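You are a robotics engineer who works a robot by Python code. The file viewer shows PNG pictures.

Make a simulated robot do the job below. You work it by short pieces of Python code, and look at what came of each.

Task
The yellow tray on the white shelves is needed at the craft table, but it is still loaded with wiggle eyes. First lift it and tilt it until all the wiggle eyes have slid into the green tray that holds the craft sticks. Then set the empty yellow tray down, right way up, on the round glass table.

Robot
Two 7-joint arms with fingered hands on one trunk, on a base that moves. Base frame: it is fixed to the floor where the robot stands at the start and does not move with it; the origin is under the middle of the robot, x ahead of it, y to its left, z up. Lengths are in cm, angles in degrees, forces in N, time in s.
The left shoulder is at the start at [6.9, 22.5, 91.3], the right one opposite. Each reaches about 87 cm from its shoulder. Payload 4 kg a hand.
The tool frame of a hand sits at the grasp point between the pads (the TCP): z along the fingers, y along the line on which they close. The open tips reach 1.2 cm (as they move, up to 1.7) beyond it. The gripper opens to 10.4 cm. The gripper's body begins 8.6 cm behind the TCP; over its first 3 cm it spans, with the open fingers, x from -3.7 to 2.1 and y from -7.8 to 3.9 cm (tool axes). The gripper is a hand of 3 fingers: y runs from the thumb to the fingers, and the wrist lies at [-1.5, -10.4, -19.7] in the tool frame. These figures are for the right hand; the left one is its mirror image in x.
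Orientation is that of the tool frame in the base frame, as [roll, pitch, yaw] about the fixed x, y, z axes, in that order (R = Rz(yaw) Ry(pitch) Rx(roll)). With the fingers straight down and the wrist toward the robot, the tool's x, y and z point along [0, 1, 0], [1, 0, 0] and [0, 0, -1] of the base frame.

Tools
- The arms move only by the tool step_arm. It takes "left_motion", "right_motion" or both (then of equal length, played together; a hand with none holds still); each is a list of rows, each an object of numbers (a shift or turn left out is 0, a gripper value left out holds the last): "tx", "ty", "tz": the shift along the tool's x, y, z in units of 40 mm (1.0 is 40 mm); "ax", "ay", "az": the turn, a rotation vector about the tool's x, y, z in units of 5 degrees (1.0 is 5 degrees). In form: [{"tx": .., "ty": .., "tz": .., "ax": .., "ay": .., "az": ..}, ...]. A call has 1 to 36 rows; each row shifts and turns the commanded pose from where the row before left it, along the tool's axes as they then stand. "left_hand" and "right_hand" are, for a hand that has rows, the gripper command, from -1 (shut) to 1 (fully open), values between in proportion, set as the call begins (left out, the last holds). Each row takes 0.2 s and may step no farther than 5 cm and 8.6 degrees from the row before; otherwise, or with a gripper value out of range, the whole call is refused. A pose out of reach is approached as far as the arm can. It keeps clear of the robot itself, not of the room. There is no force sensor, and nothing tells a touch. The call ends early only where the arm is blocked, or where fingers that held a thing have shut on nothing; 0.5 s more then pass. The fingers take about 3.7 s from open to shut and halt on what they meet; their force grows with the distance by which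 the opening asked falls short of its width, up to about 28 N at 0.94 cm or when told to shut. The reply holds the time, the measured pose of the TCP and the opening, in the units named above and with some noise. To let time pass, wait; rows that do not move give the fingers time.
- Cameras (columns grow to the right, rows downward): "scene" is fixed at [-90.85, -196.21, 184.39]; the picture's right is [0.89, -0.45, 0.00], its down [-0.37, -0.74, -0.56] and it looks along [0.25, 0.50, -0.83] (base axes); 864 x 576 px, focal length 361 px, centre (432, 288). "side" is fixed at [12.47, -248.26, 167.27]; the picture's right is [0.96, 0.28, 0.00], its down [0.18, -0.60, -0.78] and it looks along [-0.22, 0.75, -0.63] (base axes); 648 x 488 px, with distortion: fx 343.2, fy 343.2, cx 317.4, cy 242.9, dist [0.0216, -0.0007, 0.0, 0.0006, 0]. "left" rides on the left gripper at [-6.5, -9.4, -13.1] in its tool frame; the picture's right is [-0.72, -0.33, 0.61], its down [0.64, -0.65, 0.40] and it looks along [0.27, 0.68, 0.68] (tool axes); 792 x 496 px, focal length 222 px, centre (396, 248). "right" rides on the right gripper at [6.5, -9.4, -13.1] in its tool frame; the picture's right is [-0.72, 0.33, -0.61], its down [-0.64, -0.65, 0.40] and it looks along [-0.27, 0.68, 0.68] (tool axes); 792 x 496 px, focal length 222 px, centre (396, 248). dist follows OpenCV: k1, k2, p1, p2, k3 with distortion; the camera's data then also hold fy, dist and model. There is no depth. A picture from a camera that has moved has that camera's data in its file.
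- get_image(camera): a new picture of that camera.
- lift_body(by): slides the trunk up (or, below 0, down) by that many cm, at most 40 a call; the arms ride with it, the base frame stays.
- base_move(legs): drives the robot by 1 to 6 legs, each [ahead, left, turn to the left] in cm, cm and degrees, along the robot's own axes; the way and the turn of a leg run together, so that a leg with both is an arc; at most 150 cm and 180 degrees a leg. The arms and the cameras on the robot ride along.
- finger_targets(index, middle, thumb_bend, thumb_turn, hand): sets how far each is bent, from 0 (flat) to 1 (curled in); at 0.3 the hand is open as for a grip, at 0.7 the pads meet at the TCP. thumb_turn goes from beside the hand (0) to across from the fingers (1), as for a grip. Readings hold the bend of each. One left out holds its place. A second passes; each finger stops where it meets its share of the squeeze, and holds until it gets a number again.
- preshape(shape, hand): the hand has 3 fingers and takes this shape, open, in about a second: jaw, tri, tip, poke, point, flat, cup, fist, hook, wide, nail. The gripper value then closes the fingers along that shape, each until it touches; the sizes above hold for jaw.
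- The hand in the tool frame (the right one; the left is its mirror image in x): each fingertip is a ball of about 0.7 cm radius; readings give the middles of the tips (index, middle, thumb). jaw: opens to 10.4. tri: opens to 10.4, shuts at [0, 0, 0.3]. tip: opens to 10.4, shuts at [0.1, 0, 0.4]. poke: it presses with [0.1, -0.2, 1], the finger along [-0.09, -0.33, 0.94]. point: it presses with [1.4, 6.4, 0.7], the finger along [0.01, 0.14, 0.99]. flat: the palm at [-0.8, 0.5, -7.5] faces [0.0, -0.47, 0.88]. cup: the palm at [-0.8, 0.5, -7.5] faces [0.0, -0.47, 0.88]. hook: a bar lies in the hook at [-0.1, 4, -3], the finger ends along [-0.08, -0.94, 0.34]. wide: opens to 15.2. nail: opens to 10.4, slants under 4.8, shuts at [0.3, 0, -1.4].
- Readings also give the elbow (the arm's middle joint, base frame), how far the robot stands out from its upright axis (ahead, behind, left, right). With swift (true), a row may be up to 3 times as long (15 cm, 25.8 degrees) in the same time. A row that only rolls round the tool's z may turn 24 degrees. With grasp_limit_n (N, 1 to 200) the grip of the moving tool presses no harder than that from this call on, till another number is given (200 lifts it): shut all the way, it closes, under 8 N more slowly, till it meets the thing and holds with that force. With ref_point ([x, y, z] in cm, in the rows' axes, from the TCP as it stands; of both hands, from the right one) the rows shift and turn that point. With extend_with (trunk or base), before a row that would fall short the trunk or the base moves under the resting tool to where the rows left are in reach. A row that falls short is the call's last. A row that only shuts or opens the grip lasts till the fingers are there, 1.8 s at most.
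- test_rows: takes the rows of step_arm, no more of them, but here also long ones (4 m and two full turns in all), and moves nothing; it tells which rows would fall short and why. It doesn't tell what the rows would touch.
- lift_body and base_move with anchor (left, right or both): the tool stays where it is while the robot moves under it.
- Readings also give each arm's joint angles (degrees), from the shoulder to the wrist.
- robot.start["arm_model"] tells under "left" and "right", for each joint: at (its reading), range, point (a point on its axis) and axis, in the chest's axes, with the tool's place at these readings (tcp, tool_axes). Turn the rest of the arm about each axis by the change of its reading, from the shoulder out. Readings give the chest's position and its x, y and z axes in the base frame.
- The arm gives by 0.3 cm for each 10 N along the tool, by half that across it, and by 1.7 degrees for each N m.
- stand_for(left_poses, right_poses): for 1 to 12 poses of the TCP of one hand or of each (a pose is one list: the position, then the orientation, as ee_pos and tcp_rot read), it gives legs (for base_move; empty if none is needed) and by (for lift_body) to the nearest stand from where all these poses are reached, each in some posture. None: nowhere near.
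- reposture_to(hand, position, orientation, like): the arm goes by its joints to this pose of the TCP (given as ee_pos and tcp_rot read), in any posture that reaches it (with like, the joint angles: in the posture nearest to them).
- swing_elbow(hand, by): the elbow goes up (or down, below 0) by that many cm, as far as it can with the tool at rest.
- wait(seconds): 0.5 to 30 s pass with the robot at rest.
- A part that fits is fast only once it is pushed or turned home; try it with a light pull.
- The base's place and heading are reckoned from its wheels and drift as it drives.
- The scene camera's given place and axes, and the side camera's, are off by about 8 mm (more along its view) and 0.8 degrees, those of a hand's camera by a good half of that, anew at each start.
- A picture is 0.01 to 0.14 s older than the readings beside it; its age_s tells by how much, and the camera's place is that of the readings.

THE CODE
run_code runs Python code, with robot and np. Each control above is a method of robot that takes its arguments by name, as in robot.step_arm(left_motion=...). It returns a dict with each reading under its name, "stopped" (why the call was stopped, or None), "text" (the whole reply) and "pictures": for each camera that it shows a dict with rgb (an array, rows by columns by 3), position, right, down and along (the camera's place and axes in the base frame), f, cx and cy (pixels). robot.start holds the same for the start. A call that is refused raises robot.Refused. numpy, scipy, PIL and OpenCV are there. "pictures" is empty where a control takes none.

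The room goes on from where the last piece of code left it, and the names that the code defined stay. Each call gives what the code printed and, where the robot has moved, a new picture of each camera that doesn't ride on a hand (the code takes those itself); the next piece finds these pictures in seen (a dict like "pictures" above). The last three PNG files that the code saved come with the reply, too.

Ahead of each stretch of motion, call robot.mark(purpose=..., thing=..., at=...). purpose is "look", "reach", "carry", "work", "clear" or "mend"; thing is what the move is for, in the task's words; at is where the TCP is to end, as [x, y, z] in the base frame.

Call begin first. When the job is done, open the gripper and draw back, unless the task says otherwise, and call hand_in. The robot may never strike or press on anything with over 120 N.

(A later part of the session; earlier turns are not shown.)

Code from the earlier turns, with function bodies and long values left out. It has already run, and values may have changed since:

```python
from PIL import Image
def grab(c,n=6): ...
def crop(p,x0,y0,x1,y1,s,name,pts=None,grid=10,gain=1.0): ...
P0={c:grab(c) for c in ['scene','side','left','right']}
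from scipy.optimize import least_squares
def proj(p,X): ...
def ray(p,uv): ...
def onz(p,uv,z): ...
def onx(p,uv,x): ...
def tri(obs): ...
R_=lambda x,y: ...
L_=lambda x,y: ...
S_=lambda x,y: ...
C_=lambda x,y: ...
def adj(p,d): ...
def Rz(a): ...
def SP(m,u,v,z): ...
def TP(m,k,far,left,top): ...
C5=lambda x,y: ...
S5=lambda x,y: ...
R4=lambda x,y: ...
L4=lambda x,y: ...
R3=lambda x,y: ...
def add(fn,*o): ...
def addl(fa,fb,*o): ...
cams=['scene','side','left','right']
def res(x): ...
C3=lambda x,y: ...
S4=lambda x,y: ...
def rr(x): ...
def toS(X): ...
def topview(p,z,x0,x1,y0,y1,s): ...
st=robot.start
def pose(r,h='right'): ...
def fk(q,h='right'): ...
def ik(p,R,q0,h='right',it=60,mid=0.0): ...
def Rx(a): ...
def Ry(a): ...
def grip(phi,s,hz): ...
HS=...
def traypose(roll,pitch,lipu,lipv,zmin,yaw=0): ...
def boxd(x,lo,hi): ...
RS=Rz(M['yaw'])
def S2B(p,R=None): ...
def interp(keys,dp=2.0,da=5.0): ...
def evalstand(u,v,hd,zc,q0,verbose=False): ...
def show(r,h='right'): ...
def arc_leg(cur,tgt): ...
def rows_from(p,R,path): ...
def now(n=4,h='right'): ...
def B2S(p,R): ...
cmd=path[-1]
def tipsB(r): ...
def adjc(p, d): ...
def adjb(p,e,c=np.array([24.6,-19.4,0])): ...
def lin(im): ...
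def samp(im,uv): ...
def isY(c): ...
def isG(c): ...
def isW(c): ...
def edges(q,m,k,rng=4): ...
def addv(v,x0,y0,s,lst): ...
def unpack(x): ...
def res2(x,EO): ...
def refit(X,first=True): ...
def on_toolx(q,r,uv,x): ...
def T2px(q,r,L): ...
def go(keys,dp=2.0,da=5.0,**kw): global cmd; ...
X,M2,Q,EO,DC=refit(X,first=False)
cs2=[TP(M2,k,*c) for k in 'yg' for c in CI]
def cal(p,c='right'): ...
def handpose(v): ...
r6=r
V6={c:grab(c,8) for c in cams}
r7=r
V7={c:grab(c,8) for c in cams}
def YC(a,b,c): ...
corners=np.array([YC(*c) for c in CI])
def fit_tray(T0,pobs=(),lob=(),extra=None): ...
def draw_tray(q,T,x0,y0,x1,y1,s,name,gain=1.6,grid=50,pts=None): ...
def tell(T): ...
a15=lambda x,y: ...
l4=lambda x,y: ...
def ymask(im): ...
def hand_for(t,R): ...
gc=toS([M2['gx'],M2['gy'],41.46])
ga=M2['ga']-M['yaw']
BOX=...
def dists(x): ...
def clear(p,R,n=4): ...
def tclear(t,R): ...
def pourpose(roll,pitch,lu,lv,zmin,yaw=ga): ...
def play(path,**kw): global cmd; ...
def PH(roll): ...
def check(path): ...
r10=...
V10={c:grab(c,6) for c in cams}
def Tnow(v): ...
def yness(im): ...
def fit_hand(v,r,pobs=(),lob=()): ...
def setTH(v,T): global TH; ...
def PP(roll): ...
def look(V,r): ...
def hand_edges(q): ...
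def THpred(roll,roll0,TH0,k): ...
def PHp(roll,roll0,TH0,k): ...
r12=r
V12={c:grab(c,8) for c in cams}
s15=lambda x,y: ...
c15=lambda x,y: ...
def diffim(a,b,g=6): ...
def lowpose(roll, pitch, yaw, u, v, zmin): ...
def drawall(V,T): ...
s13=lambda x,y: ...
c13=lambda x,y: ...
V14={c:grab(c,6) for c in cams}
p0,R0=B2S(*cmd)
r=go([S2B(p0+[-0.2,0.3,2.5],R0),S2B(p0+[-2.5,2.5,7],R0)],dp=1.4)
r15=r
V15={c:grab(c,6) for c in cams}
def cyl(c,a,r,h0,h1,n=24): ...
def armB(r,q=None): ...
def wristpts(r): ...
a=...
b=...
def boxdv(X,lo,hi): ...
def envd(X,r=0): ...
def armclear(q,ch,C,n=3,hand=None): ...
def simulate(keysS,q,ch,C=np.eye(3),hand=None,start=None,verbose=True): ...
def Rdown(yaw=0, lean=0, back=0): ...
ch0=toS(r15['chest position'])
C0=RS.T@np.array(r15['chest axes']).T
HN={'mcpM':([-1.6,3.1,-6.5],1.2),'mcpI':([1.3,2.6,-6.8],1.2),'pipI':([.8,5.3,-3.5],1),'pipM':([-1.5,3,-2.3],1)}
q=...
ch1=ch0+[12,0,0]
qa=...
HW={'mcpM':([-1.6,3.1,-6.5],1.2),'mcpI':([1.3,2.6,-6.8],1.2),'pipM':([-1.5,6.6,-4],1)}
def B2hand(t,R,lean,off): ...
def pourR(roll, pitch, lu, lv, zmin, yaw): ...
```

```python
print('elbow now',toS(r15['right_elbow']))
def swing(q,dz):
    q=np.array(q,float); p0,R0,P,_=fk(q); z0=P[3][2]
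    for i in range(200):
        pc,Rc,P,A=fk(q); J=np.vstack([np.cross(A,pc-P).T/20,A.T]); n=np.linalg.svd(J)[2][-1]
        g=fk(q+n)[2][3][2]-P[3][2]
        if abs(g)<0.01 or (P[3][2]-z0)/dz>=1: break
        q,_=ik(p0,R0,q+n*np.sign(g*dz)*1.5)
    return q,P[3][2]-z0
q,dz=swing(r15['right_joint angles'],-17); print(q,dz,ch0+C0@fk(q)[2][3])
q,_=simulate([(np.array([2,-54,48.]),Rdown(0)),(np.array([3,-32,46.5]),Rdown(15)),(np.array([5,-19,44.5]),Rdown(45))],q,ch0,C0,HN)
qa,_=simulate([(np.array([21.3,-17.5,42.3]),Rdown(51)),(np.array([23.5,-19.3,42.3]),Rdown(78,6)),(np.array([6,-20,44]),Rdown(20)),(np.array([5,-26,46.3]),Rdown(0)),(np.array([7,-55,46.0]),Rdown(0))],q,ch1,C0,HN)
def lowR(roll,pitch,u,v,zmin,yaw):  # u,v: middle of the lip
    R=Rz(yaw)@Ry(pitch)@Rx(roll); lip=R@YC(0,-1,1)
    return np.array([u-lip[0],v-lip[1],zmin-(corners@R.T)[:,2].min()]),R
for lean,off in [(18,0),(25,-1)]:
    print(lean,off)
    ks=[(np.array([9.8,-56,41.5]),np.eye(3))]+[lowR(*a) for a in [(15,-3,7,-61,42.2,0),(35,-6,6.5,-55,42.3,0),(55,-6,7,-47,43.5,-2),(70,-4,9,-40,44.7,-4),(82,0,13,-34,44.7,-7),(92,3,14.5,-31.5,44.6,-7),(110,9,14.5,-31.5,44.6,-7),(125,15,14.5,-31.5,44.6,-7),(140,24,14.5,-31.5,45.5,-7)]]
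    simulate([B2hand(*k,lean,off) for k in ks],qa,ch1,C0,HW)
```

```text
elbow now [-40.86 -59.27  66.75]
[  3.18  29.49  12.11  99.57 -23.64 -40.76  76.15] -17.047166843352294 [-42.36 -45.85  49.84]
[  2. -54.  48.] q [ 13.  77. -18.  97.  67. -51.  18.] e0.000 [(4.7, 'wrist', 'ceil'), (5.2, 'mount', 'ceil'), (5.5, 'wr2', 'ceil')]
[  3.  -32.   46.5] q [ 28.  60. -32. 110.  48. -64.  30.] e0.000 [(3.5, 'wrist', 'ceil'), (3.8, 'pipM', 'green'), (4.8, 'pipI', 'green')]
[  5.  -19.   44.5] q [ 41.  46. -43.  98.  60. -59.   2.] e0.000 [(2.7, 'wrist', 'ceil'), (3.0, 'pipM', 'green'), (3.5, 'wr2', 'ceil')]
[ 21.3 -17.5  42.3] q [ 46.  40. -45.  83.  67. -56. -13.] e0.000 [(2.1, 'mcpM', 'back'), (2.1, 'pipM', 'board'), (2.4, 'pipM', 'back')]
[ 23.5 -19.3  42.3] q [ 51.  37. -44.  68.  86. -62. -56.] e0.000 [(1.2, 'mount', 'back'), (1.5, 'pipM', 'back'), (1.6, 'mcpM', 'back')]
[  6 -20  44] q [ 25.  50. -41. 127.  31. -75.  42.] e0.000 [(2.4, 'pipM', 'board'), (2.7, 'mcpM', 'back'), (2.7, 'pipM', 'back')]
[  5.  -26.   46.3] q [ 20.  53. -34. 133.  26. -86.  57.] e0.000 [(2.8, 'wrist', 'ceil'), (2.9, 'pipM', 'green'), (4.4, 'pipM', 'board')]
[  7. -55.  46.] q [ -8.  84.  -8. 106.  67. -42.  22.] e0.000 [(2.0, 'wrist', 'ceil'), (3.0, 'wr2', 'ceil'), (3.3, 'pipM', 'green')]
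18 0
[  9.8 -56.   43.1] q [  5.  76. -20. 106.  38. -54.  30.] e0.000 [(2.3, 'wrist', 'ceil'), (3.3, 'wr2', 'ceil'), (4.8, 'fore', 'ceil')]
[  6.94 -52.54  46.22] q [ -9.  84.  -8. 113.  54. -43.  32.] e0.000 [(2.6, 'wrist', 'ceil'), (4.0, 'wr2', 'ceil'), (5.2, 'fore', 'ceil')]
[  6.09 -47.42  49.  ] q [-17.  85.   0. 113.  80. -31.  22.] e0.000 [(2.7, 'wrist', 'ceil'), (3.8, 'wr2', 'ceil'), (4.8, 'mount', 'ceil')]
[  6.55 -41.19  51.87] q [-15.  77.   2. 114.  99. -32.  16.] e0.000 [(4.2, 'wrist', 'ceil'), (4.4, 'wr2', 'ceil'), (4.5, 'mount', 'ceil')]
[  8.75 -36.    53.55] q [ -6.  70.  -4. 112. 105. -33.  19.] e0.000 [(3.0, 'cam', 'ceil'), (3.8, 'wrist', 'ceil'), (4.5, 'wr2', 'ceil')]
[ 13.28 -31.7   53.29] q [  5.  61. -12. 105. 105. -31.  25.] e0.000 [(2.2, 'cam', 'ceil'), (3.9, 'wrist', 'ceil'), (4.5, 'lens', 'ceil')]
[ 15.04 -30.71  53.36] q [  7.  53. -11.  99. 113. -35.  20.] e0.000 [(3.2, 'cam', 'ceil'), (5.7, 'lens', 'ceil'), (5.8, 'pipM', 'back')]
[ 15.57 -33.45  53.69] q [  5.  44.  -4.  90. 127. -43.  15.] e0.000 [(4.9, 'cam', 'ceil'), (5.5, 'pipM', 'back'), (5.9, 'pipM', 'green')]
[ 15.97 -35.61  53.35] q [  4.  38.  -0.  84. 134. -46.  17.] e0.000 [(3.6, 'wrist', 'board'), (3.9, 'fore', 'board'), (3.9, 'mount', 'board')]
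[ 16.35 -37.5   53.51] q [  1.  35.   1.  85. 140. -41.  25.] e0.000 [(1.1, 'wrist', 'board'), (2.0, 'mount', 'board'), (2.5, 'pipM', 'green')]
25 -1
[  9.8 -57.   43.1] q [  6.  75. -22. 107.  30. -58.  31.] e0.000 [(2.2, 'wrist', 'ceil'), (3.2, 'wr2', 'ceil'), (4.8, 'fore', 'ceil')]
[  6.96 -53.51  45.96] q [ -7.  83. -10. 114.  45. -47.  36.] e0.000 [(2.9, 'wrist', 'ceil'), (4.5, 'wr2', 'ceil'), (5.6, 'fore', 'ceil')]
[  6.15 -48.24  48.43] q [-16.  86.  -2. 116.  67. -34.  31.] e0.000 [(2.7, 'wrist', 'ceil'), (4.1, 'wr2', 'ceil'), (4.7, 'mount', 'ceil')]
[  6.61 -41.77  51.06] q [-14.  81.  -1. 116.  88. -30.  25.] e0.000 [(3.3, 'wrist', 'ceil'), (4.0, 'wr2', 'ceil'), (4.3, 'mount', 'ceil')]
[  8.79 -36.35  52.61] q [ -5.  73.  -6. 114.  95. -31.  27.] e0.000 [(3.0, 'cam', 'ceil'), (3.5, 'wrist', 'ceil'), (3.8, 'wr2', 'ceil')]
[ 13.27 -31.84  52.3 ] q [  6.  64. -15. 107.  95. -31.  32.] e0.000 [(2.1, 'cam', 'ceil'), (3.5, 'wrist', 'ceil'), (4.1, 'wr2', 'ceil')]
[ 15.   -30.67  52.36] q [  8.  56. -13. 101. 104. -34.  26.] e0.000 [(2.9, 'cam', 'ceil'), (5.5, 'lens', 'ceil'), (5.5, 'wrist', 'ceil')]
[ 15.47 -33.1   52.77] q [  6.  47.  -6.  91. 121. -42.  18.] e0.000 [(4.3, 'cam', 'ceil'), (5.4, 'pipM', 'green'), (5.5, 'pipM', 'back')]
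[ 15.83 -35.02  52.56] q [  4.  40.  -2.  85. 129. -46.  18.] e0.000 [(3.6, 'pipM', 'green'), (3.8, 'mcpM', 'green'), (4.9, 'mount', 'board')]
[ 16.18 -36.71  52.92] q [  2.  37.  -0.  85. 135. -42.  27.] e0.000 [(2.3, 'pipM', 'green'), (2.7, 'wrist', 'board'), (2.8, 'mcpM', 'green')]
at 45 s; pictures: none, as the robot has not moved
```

```python
robot.mark(purpose='mend',thing='spilled wiggle eyes on the shelf',at=[float(v) for v in S2B([21.3,-17.5,42.2])])
r=robot.swing_elbow(hand='right',by=-16); show(r); print(toS(r['right_elbow']))
r=robot.preshape(shape='nail',hand='right'); show(r)
def stateS(r): return np.array(r['right_joint angles']),toS(r['chest position']),RS.T@np.array(r['chest axes']).T
ks=[(np.array([1.5,-52,48.]),Rdown(0))]
_,w=simulate(ks,*stateS(r),HN); assert w[0]>2
r=go([S2B(*k) for k in ks],dp=3,da=6.5,right_hand=-0.25); r16=r; print(toS(r['right_elbow']),armclear(*stateS(r)))
V16={c:grab(c,8) for c in cams}
p,R=handpose(V16['right']); q=cal(V16['right'])
crop(q,0,0,792,496,1.5,'r.png',gain=1.6,grid=50,pts=proj(q,[p+R@np.array(t) for t in r['right_fingertips']]))
crop(q,160,0,460,300,4,'r1.png',gain=1.8,grid=20)
```

```text
t 46.9 stopped None
   right_ee_pos [101.17, -47.79, 50.99]
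   right_tcp_rot [136.7, -25.2, 69.7]
   right_finger_gap 0.0
   right_bend [0.76, 0.55, 0.68, 1.0]
   right_fingertips [[0.39, -1.44, -0.29], [-1.17, 2.56, 0.42], [-0.69, -1.03, 0.2]]
   right_joint angles [2.4, 34.0, 8.5, 99.5, -24.3, -42.7, 82.2]
   robot x, y, heading [24.64, -19.35, 20.5]
   chest position [24.78, -19.47, 77.14]
   in shelf frame [  7.33 -61.12  50.99]
[-42.87 -47.97  51.41]
t 47.8 stopped None
   right_ee_pos [101.18, -47.73, 50.97]
   right_tcp_rot [136.5, -25.3, 69.8]
   right_finger_gap 9.35
   right_bend [0.32, 0.91, 0.34, 0.98]
   right_fingertips [[0.18, 5.7, 0.27], [-0.89, -0.28, -4.56], [-0.1, -5.69, 0.15]]
   right_joint angles [2.4, 34.0, 8.4, 99.5, -24.5, -42.7, 82.5]
   robot x, y, heading [24.64, -19.35, 20.5]
   chest position [24.78, -19.47, 77.14]
   in shelf frame [  7.36 -61.07  50.97]
[  1.5 -52.   48. ] q [ 15.  80. -22. 101.  65. -49.  24.] e0.000 [(5.0, 'wrist', 'ceil'), (5.5, 'mount', 'ceil'), (5.9, 'wr2', 'ceil')]
t 50.9 stopped None
   right_ee_pos [92.35, -41.36, 48.18]
   right_tcp_rot [180.0, -0.2, 111.2]
   right_finger_gap 3.84
   right_bend [0.65, 0.93, 0.44, 1.0]
   right_fingertips [[0.17, 2.7, -1.36], [-0.77, -0.38, -4.67], [0.03, -2.73, -1.49]]
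   right_joint angles [13.5, 78.9, -19.9, 101.0, 64.6, -50.5, 23.5]
   robot x, y, heading [24.64, -19.35, 20.5]
   chest position [24.8, -19.49, 77.14]
   in shelf frame [  1.44 -51.93  48.18]
   err [-0.08  0.04  0.18] [ 0.19  0.07 -0.03]
[-40.5  -60.36  71.55] [(5.0, 'wrist', 'ceil'), (5.4, 'mount', 'ceil'), (6.0, 'wr2', 'ceil')]
at 51 s; pictures: scene, side, r.png, r1.png
```

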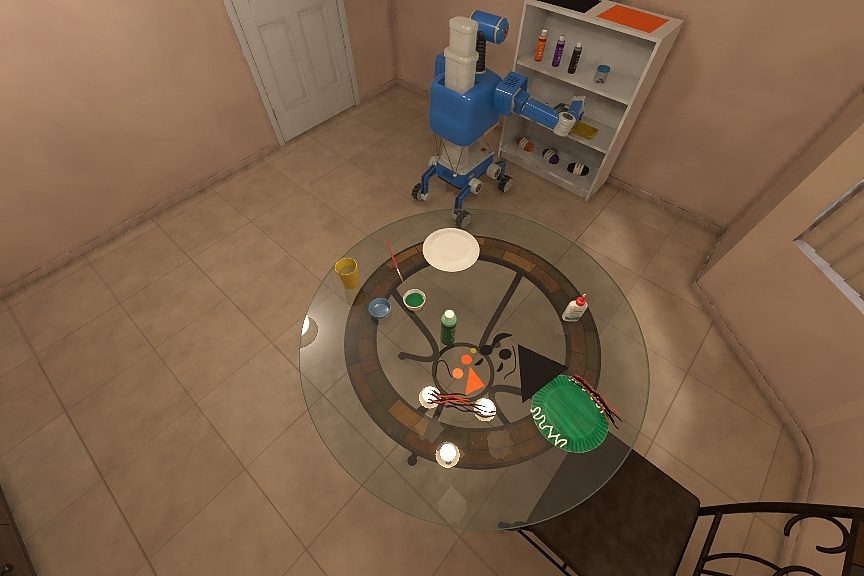

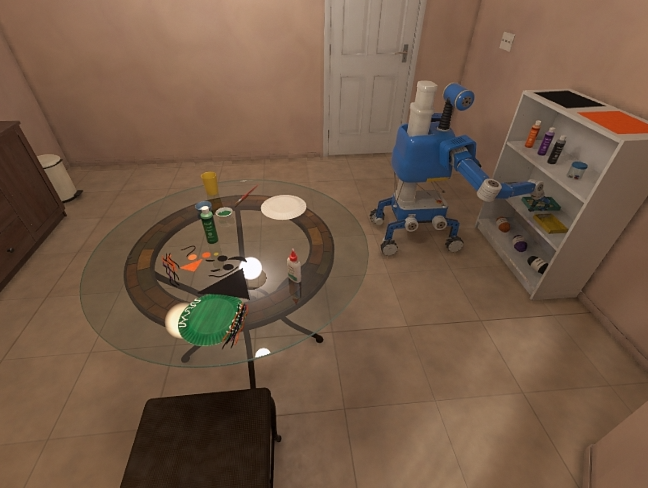

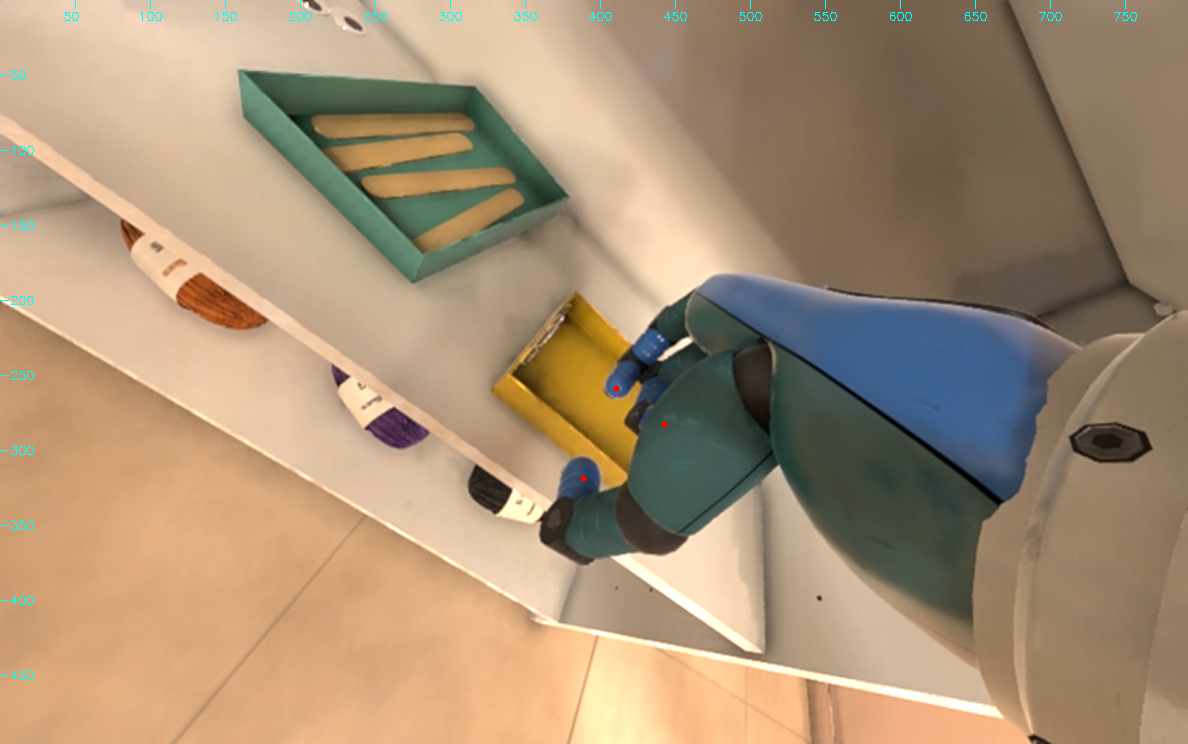

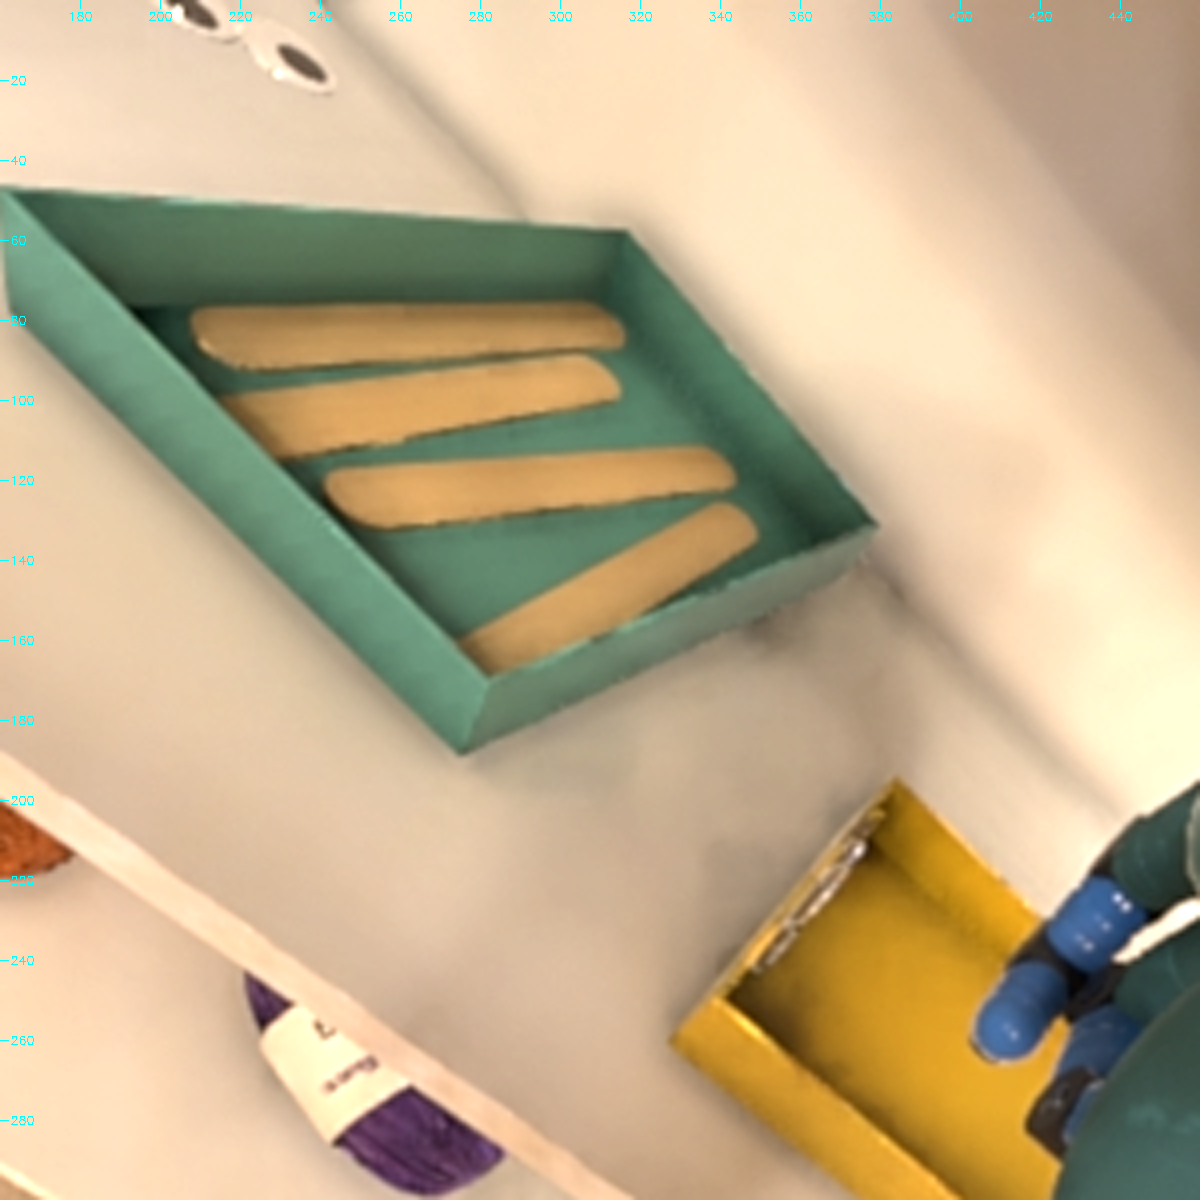

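```python
crop(q,320,185,400,270,14,'r.png',gain=2.2)
crop(q,340,220,480,390,7,'r1.png',gain=2.2,pts=proj(q,[p+R@np.array(t) for t in r16['right_fingertips']]))
a=crop(V16['side'],528,208,573,238,13,'s.png',gain=2); b=crop(V16['scene'],560,115,605,145,13,'s.png',gain=2); Image.fromarray(np.hstack([a,b])).save('s.png')
q15=cal(V15['right']); q16=q
TY=fit_tray(Tnow(V14['right']),[(q15,a15(512,478),YC(1,-1,1)),(q15,a15(630,578),YC(-1,-1,1)),(q15,a15(100,568),YC(1,1,1)),(q16,np.array([384,193.8]),YC(1,1,1)),(q16,np.array([327,260.5]),YC(-1,1,0))],
  [(q15,a15(495,742),YC(-1,1,0),YC(-1,-1,0)),(q16,np.array([380.5,300]),YC(-1,1,0),YC(-1,-1,0))],extra=lambda t,R:[(t[2]-41.46)/.1,R[2,0]*300,R[2,1]*300]); tell(TY)
print([toS(onz(q16,uv,41.7)) for uv in [(232,15),(207,2.5)]])
```

```text
res [-1.66 -0.97  0.65  0.45  0.13 -3.36 -2.15 -0.03 -4.44  1.43  1.71 -6.19 -0.93 -0.45 -0.14]
tray centre [  9.27 -55.64  41.37] rpy [-0.03  0.09 -1.07]
   (1, 1, 0) [ 14.94 -47.29  41.36]
   (1, 1, 1) [ 14.95 -47.29  44.11]
   (1, -1, 0) [ 14.63 -64.19  41.36]
   (1, -1, 1) [ 14.63 -64.19  44.11]
   (-1, 1, 0) [  3.91 -47.08  41.37]
   (-1, 1, 1) [  3.92 -47.08  44.12]
   (-1, -1, 0) [  3.6  -63.98  41.38]
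   (-1, -1, 1) [  3.6  -63.98  44.13]
[array([ 23.52, -19.18,  41.7 ]), array([ 21.58, -17.71,  41.7 ])]
at 51 s; pictures: r.png, r1.png, s.png
```

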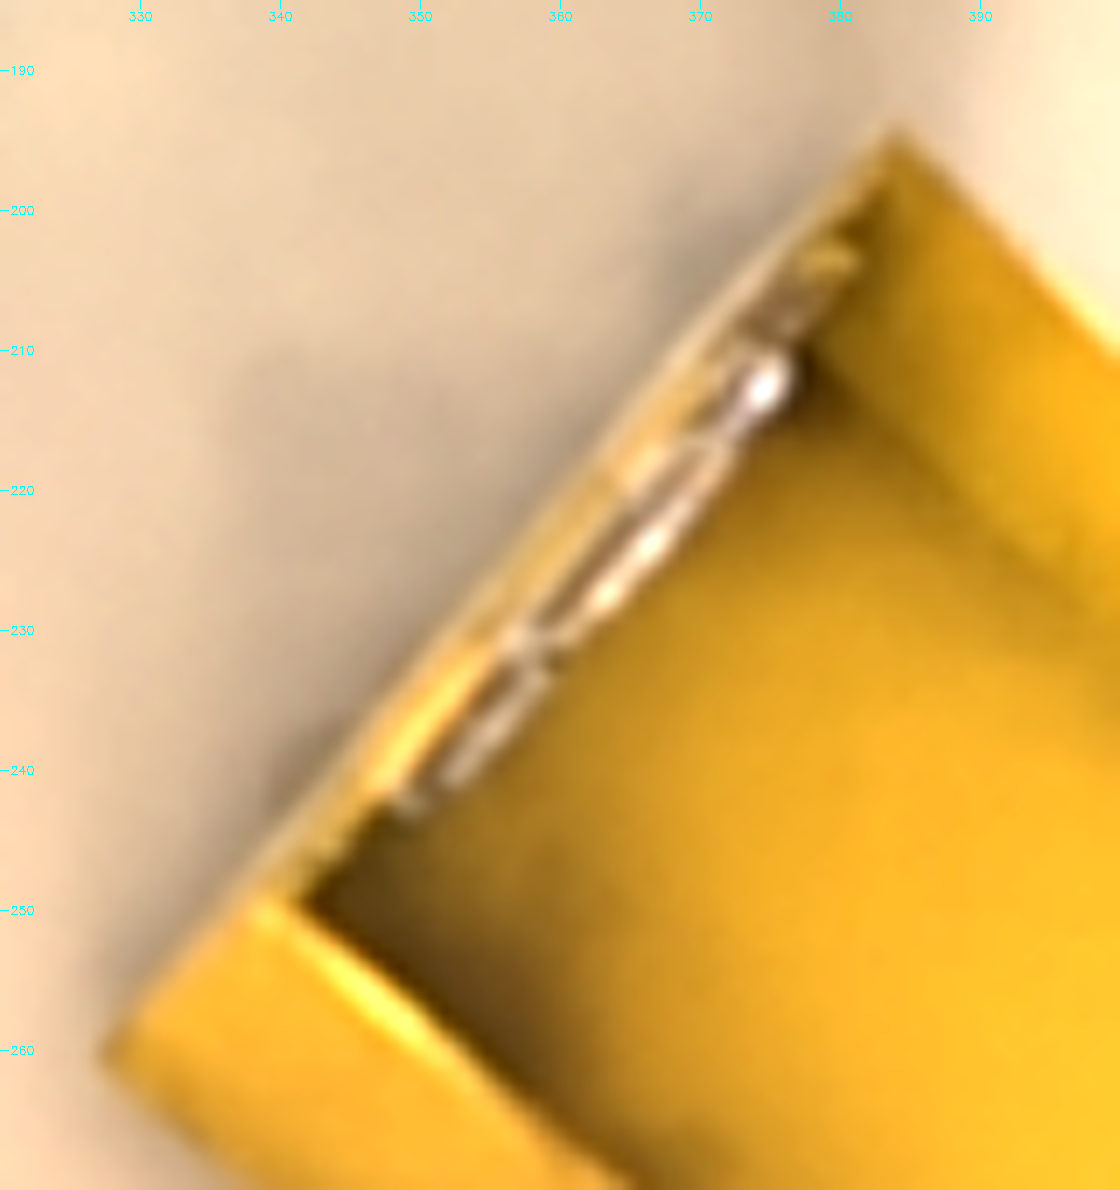

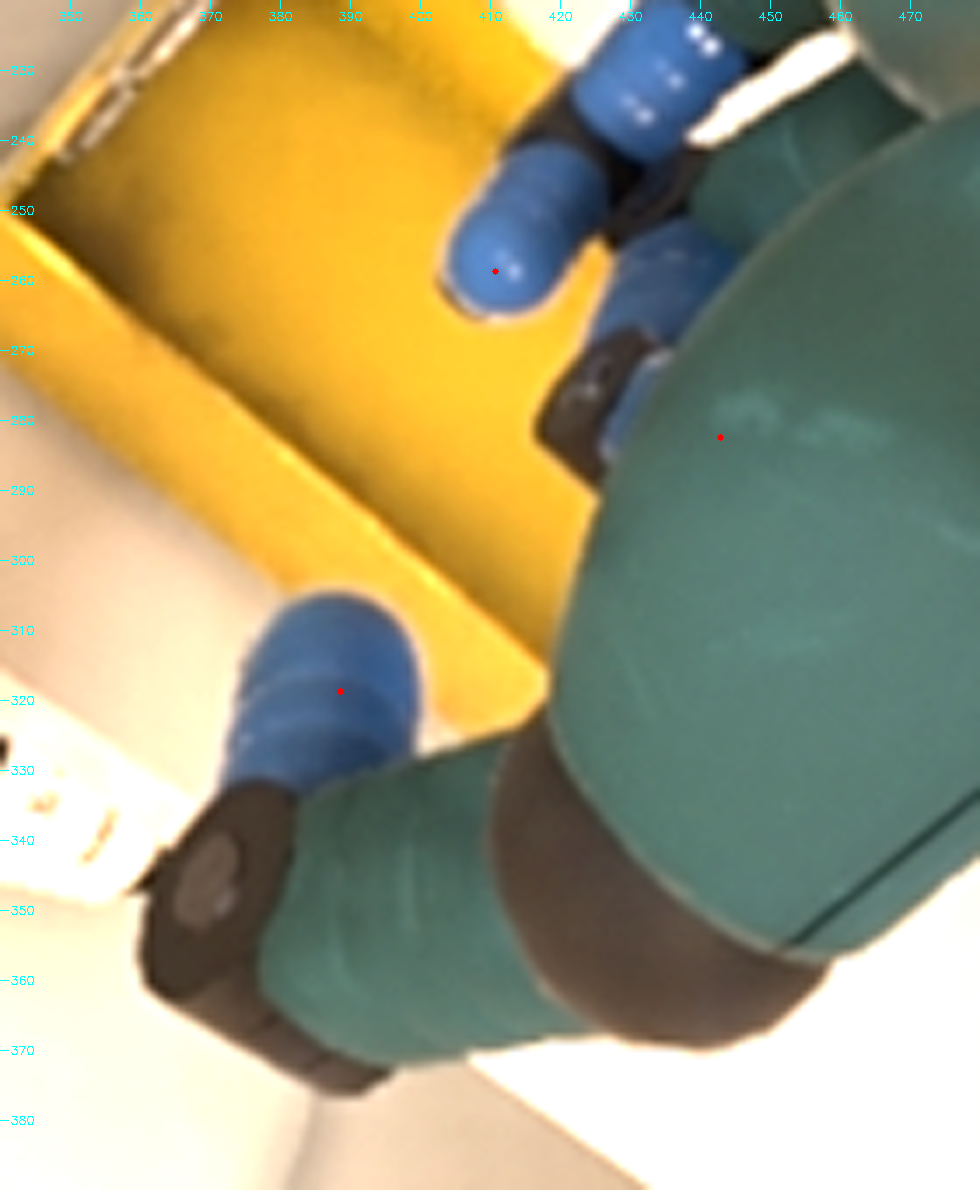

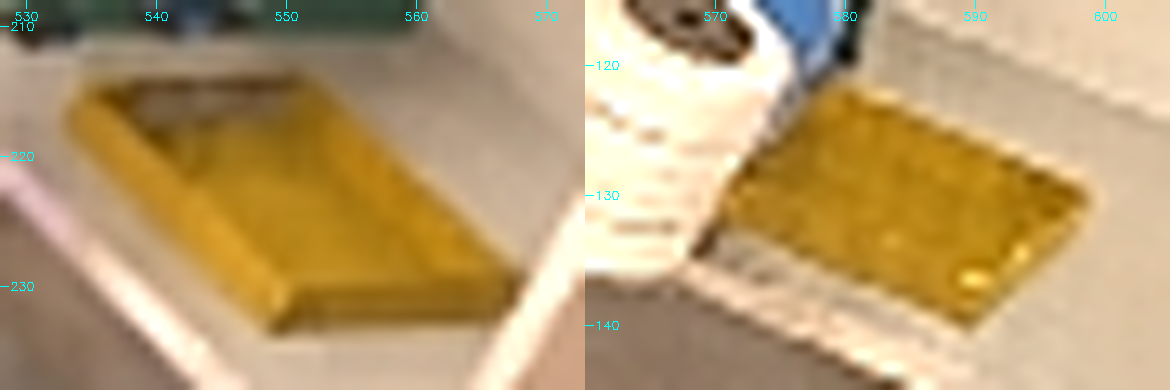

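```python
HN={'mcpM':([-1.6,3.1,-6.5],1.2),'mcpI':([1.3,2.6,-6.8],1.2),'pipI':([.8,5.4,-4],1),'pipM':([-1.3,3,-2.5],1),'tipI':([.17,2.7,-1.3],.9),'ipT':([0,-4.8,-1.8],1.1),'tipT':([0,-2.7,-1.4],1)}
ks=[(np.array([2.5,-34,45.5]),Rdown(18)),(np.array([5,-20.5,43.8]),Rdown(45)),(np.array([7.5,-18,43.3]),Rdown(53))]
qq,w=simulate(ks,*stateS(r16),HN); assert w[0]>1.5
r=go([S2B(*k) for k in ks],dp=3,da=6); print(toS(r['right_elbow']),armclear(*stateS(r),3,HN))
qq,ch,C=stateS(r); print([armclear(qq,ch+[d,0,0],C,3,HN) for d in (4,8,12)])
print('left hand',toS(r['left_ee_pos']))
V17={c:grab(c,8) for c in cams}; r17=r
q=cal(V17['right']); crop(q,0,0,792,496,1.5,'r.png',gain=1.6,grid=50,pts=proj(q,[S2B([21.5,-17.6,41.7]),S2B([23.5,-19.2,41.7])]+cs2[8:]))
```

```text
[  2.5 -34.   45.5] q [ 26.  63. -32. 109.  53. -58.  24.] e0.000 [(2.8, 'tipI', 'green'), (3.2, 'pipM', 'green'), (4.3, 'pipI', 'green')]
[  5.  -20.5  43.8] q [ 40.  48. -44.  98.  62. -57.  -0.] e0.000 [(2.2, 'pipM', 'green'), (2.3, 'tipI', 'green'), (2.7, 'tipI', 'board')]
[  7.5 -18.   43.3] q [ 45.  43. -46.  88.  69. -57. -13.] e0.000 [(2.2, 'tipI', 'board'), (2.2, 'tipT', 'board'), (2.5, 'ipT', 'board')]
t 54.8 stopped None
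   right_ee_pos [85.54, -7.49, 43.5]
   right_tcp_rot [179.8, -0.2, 164.2]
   right_finger_gap 3.84
   right_bend [0.65, 0.93, 0.44, 1.0]
   right_fingertips [[0.17, 2.7, -1.36], [-0.77, -0.38, -4.67], [0.03, -2.73, -1.49]]
   right_joint angles [44.6, 42.6, -44.6, 88.4, 68.5, -57.6, -13.1]
   robot x, y, heading [24.64, -19.35, 20.5]
   chest position [24.69, -19.36, 77.35]
   in shelf frame [  7.35 -17.89  43.5 ]
   err [-0.18  0.05  0.2 ] [ 0.25  0.14 -0.03]
[-23.27 -46.7   62.41] [(2.7, 'tipI', 'board'), (2.7, 'tipT', 'board'), (3.0, 'ipT', 'board')]
[[(2.7, 'tipI', 'board'), (2.7, 'tipT', 'board'), (3.0, 'ipT', 'board')], [(2.7, 'tipI', 'board'), (2.7, 'tipT', 'board'), (3.0, 'ipT', 'board')], [(2.7, 'tipI', 'board'), (2.7, 'tipT', 'board'), (3.0, 'ipT', 'board')]]
left hand [-12.36   7.96  45.34]
at 55 s; pictures: scene, side, r.png
```

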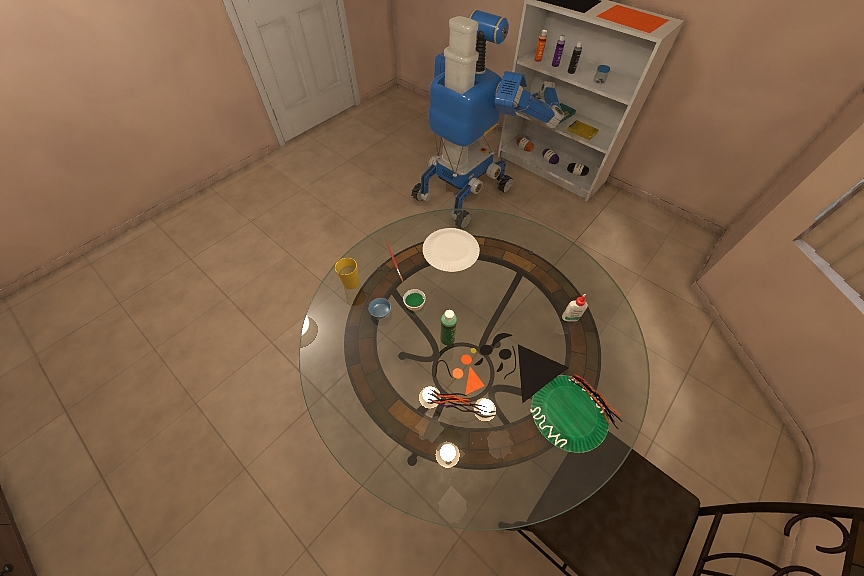

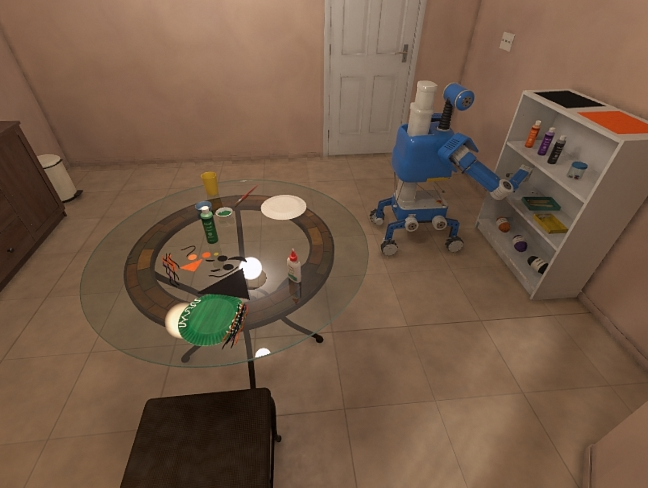

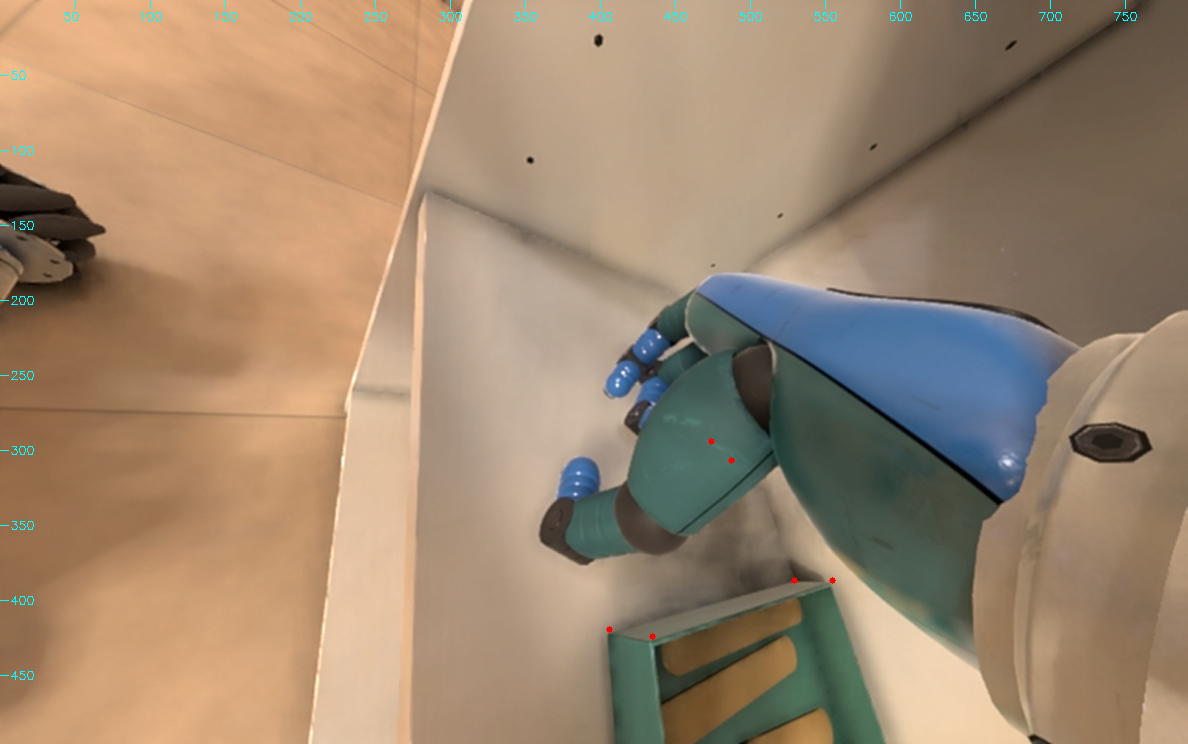

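```python
r=robot.base_move(legs=[[12,1.2,0]]); show(r); r18=r; print('left hand',toS(r['left_ee_pos']))
V18={c:grab(c,8) for c in cams}
p,R=handpose(V18['right']); pr,Rr=pose(r); print(toS(p),toS(pr))
p17,R17=handpose(V17['right']); dR=R@R17.T; cmd=(p+dR@(cmd[0]-p17),dR@cmd[1]); print('cmd',toS(cmd[0]))
q=cal(V18['right']); tp3=[p+R@np.array(t) for t in r['right_fingertips']]
crop(q,0,0,792,496,1.5,'r.png',gain=1.6,grid=50,pts=proj(q,[S2B([21.5,-17.6,41.7]),S2B([23.5,-19.2,41.7])]+cs2[8:]))
crop(q,340,230,480,380,8,'r1.png',gain=2,pts=proj(q,[S2B([21.5,-17.6,41.7]),S2B([23.5,-19.2,41.7])]))
ql=cal(V18['left'],'left'); crop(ql,300,0,792,300,2.4,'l.png',gain=1.6,grid=50)
```

```text
t 56.1 stopped None
   right_ee_pos [96.33, -2.33, 43.52]
   right_tcp_rot [179.8, -0.1, 164.1]
   right_finger_gap 3.84
   right_bend [0.65, 0.93, 0.44, 1.0]
   right_fingertips [[0.17, 2.7, -1.36], [-0.77, -0.38, -4.67], [0.03, -2.73, -1.49]]
   right_joint angles [44.6, 42.6, -44.6, 88.5, 68.5, -57.7, -13.0]
   robot x, y, heading [35.25, -14.21, 20.7]
   chest position [35.29, -14.14, 77.2]
   in shelf frame [ 19.28 -16.99  43.52]
left hand [-0.58  9.16 45.42]
[ 19.28 -16.78  43.69] [ 19.28 -16.99  43.52]
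cmd [ 19.42 -16.9   43.54]
at 56 s; pictures: scene, side, r.png, r1.png, l.png
```

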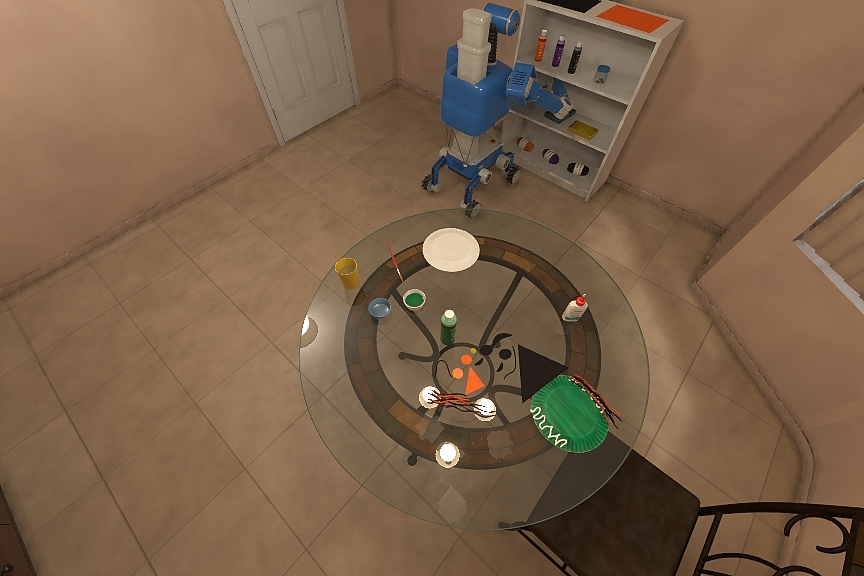

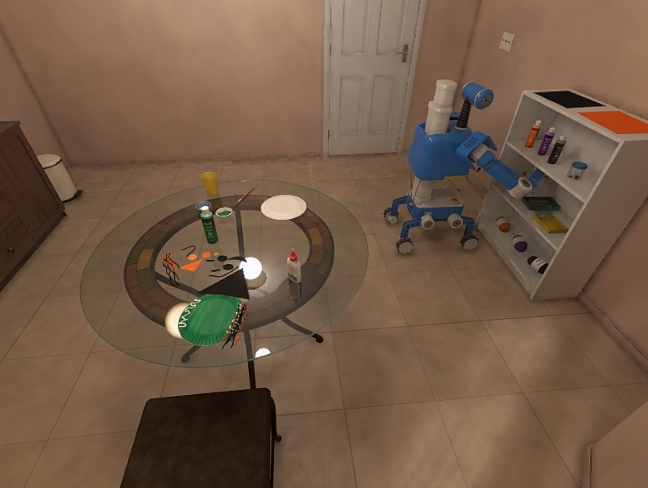

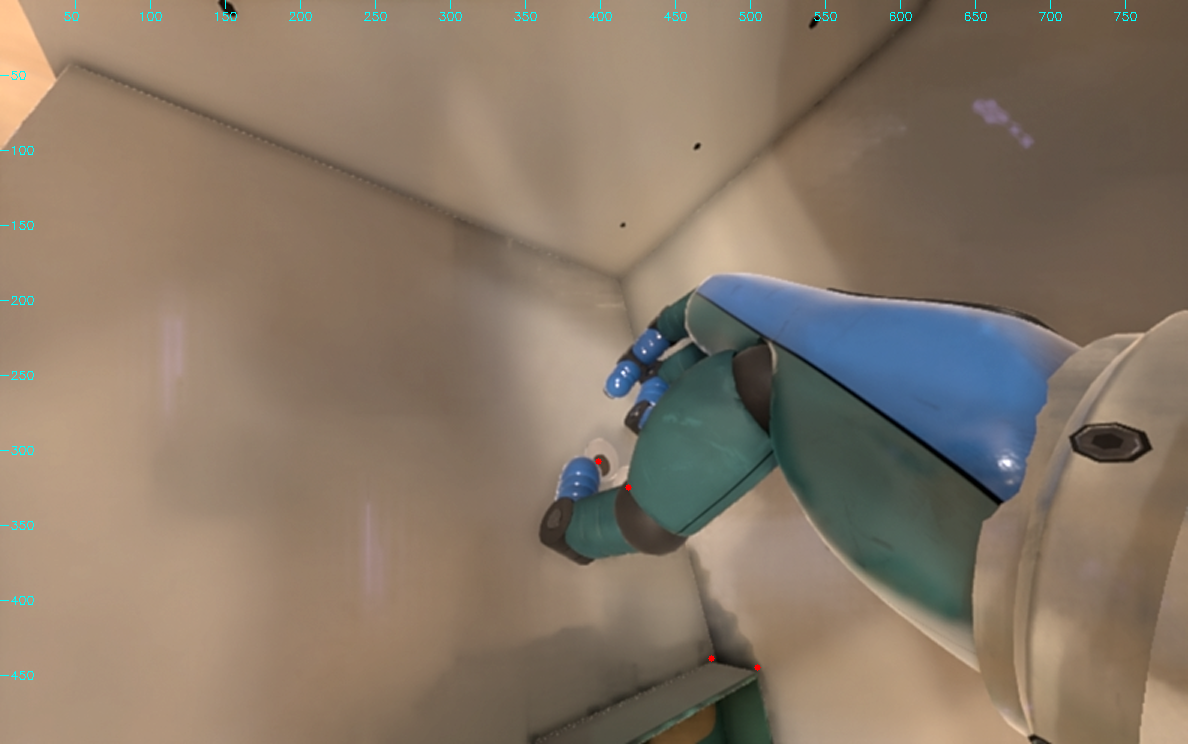

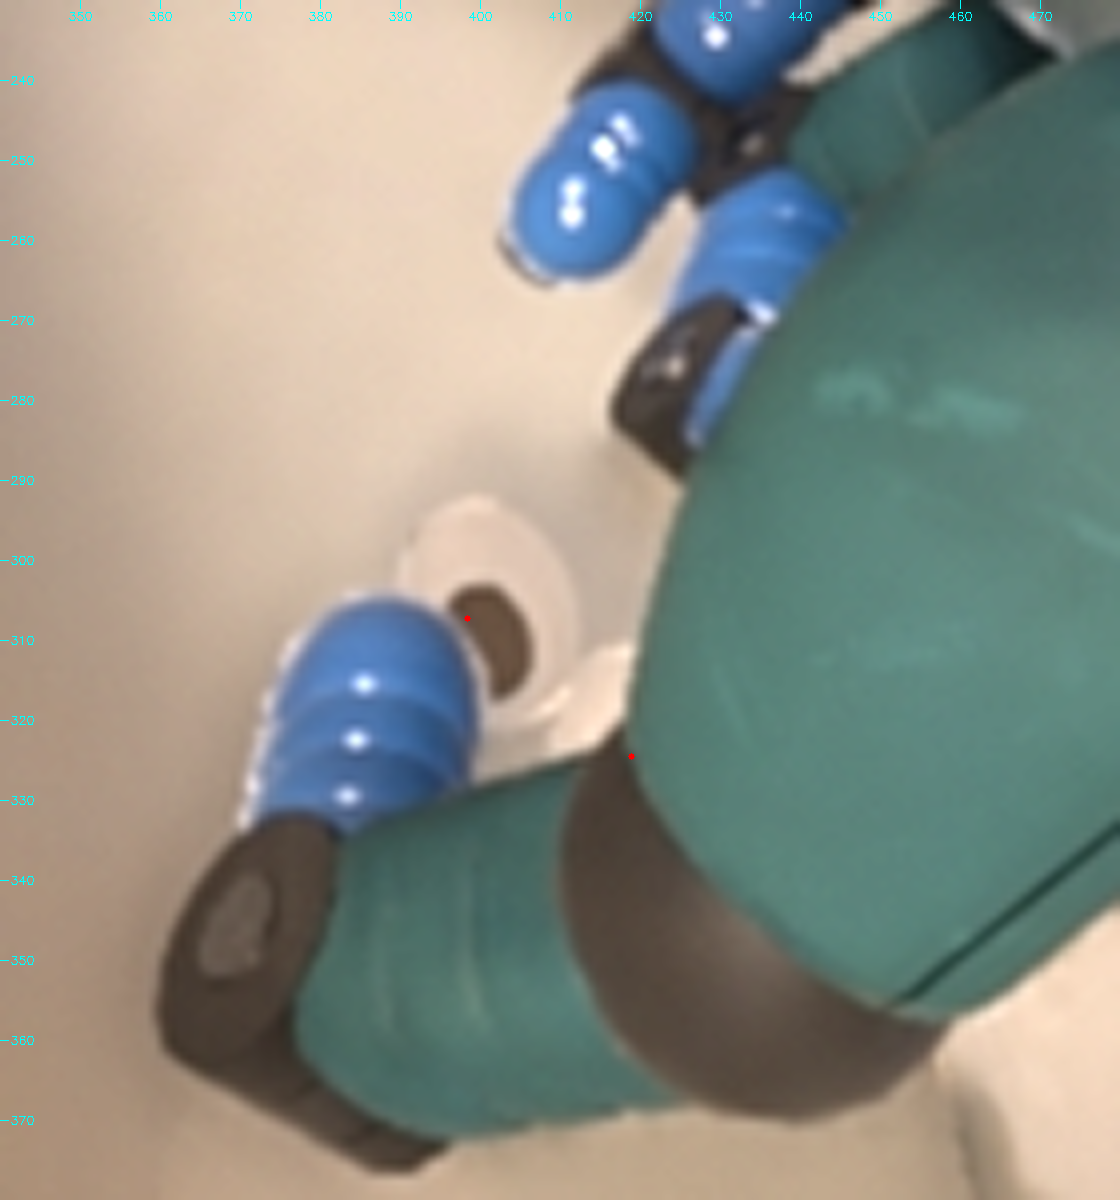

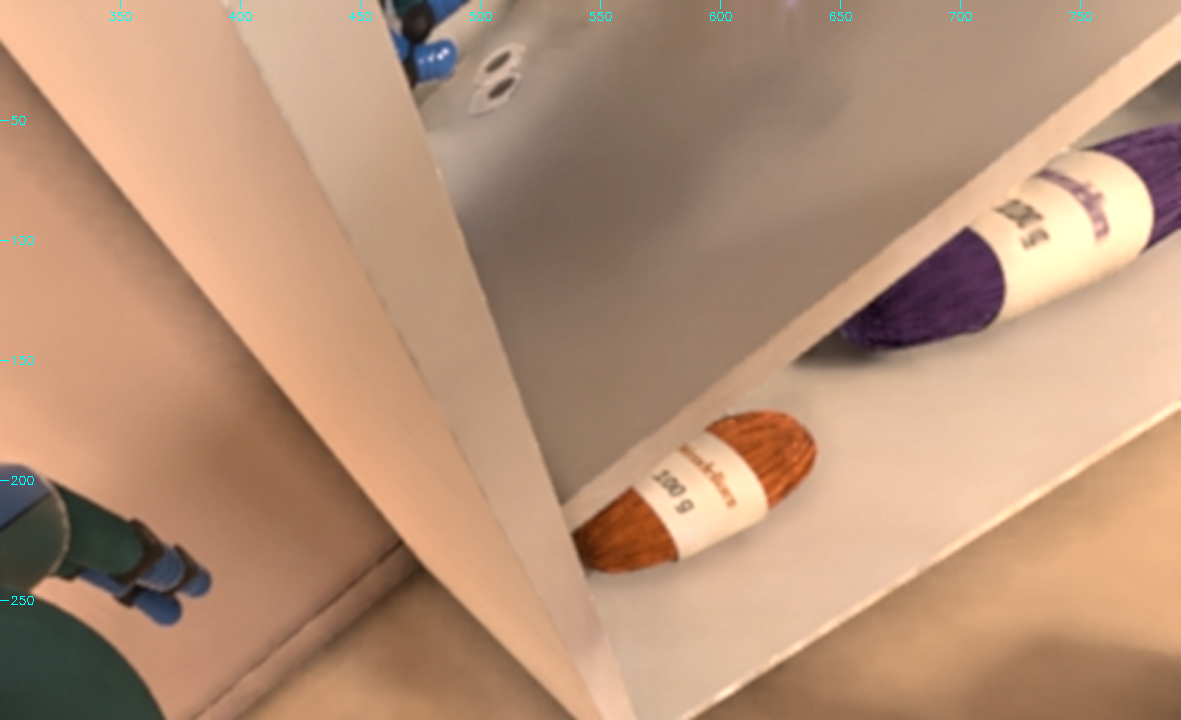

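```python
def circ(q,uvs,z=41.62,r=None):
    X=np.array([toS(onz(q,uv,z))[:2] for uv in uvs])
    s=least_squares(lambda x:np.r_[np.linalg.norm(X-x[:2],axis=1)-x[2],0 if r is None else 3*(x[2]-r)],np.r_[X.mean(0),1.3]); print('circle',s.x,s.fun); return s.x
EA=circ(q,[(399.5,291.8),(409,299.5),(412.3,310),(404,320.5),(409.8,317.7),(389.5,301),(392,295.5)])
print('B edge',[toS(onz(q,uv,41.62)) for uv in [(419,310.5),(411.5,315),(408.5,321)]])
print('back wall',toS(onz(q,a15(622,280),41.46)),toS(onz(q,a15(690,560),41.46)),'side',toS(onz(q,a15(70,65),41.46)),'green',toS(onz(q,a15(712,662),41.46)),toS(onz(q,a15(759,672),44.18)))
crop(ql,455,0,535,65,14,'l.png',gain=2,grid=10,pts=proj(ql,tp3+[S2B([EA[0],EA[1],41.62])]))
print([toS(onz(ql,uv,41.62)) for uv in [(506,38.7),(508,26.5)]])
```

```text
circle [ 21.9  -17.5    1.26] [ 0.02 -0.04  0.03 -0.04  0.02  0.02 -0.01  0.  ]
B edge [array([ 23.96, -17.98,  41.62]), array([ 22.92, -18.33,  41.62]), array([ 22.43, -18.8 ,  41.62])]
back wall [28.17 -1.87 41.46] [ 27.71 -23.89  41.46] side [ 0.31 -2.47 41.46] green [ 27.36 -28.85  41.46] [ 27.41 -28.88  44.18]
[array([ 21.9 , -17.2 ,  41.62]), array([ 23.76, -19.  ,  41.62])]
at 56 s; pictures: l.png
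```

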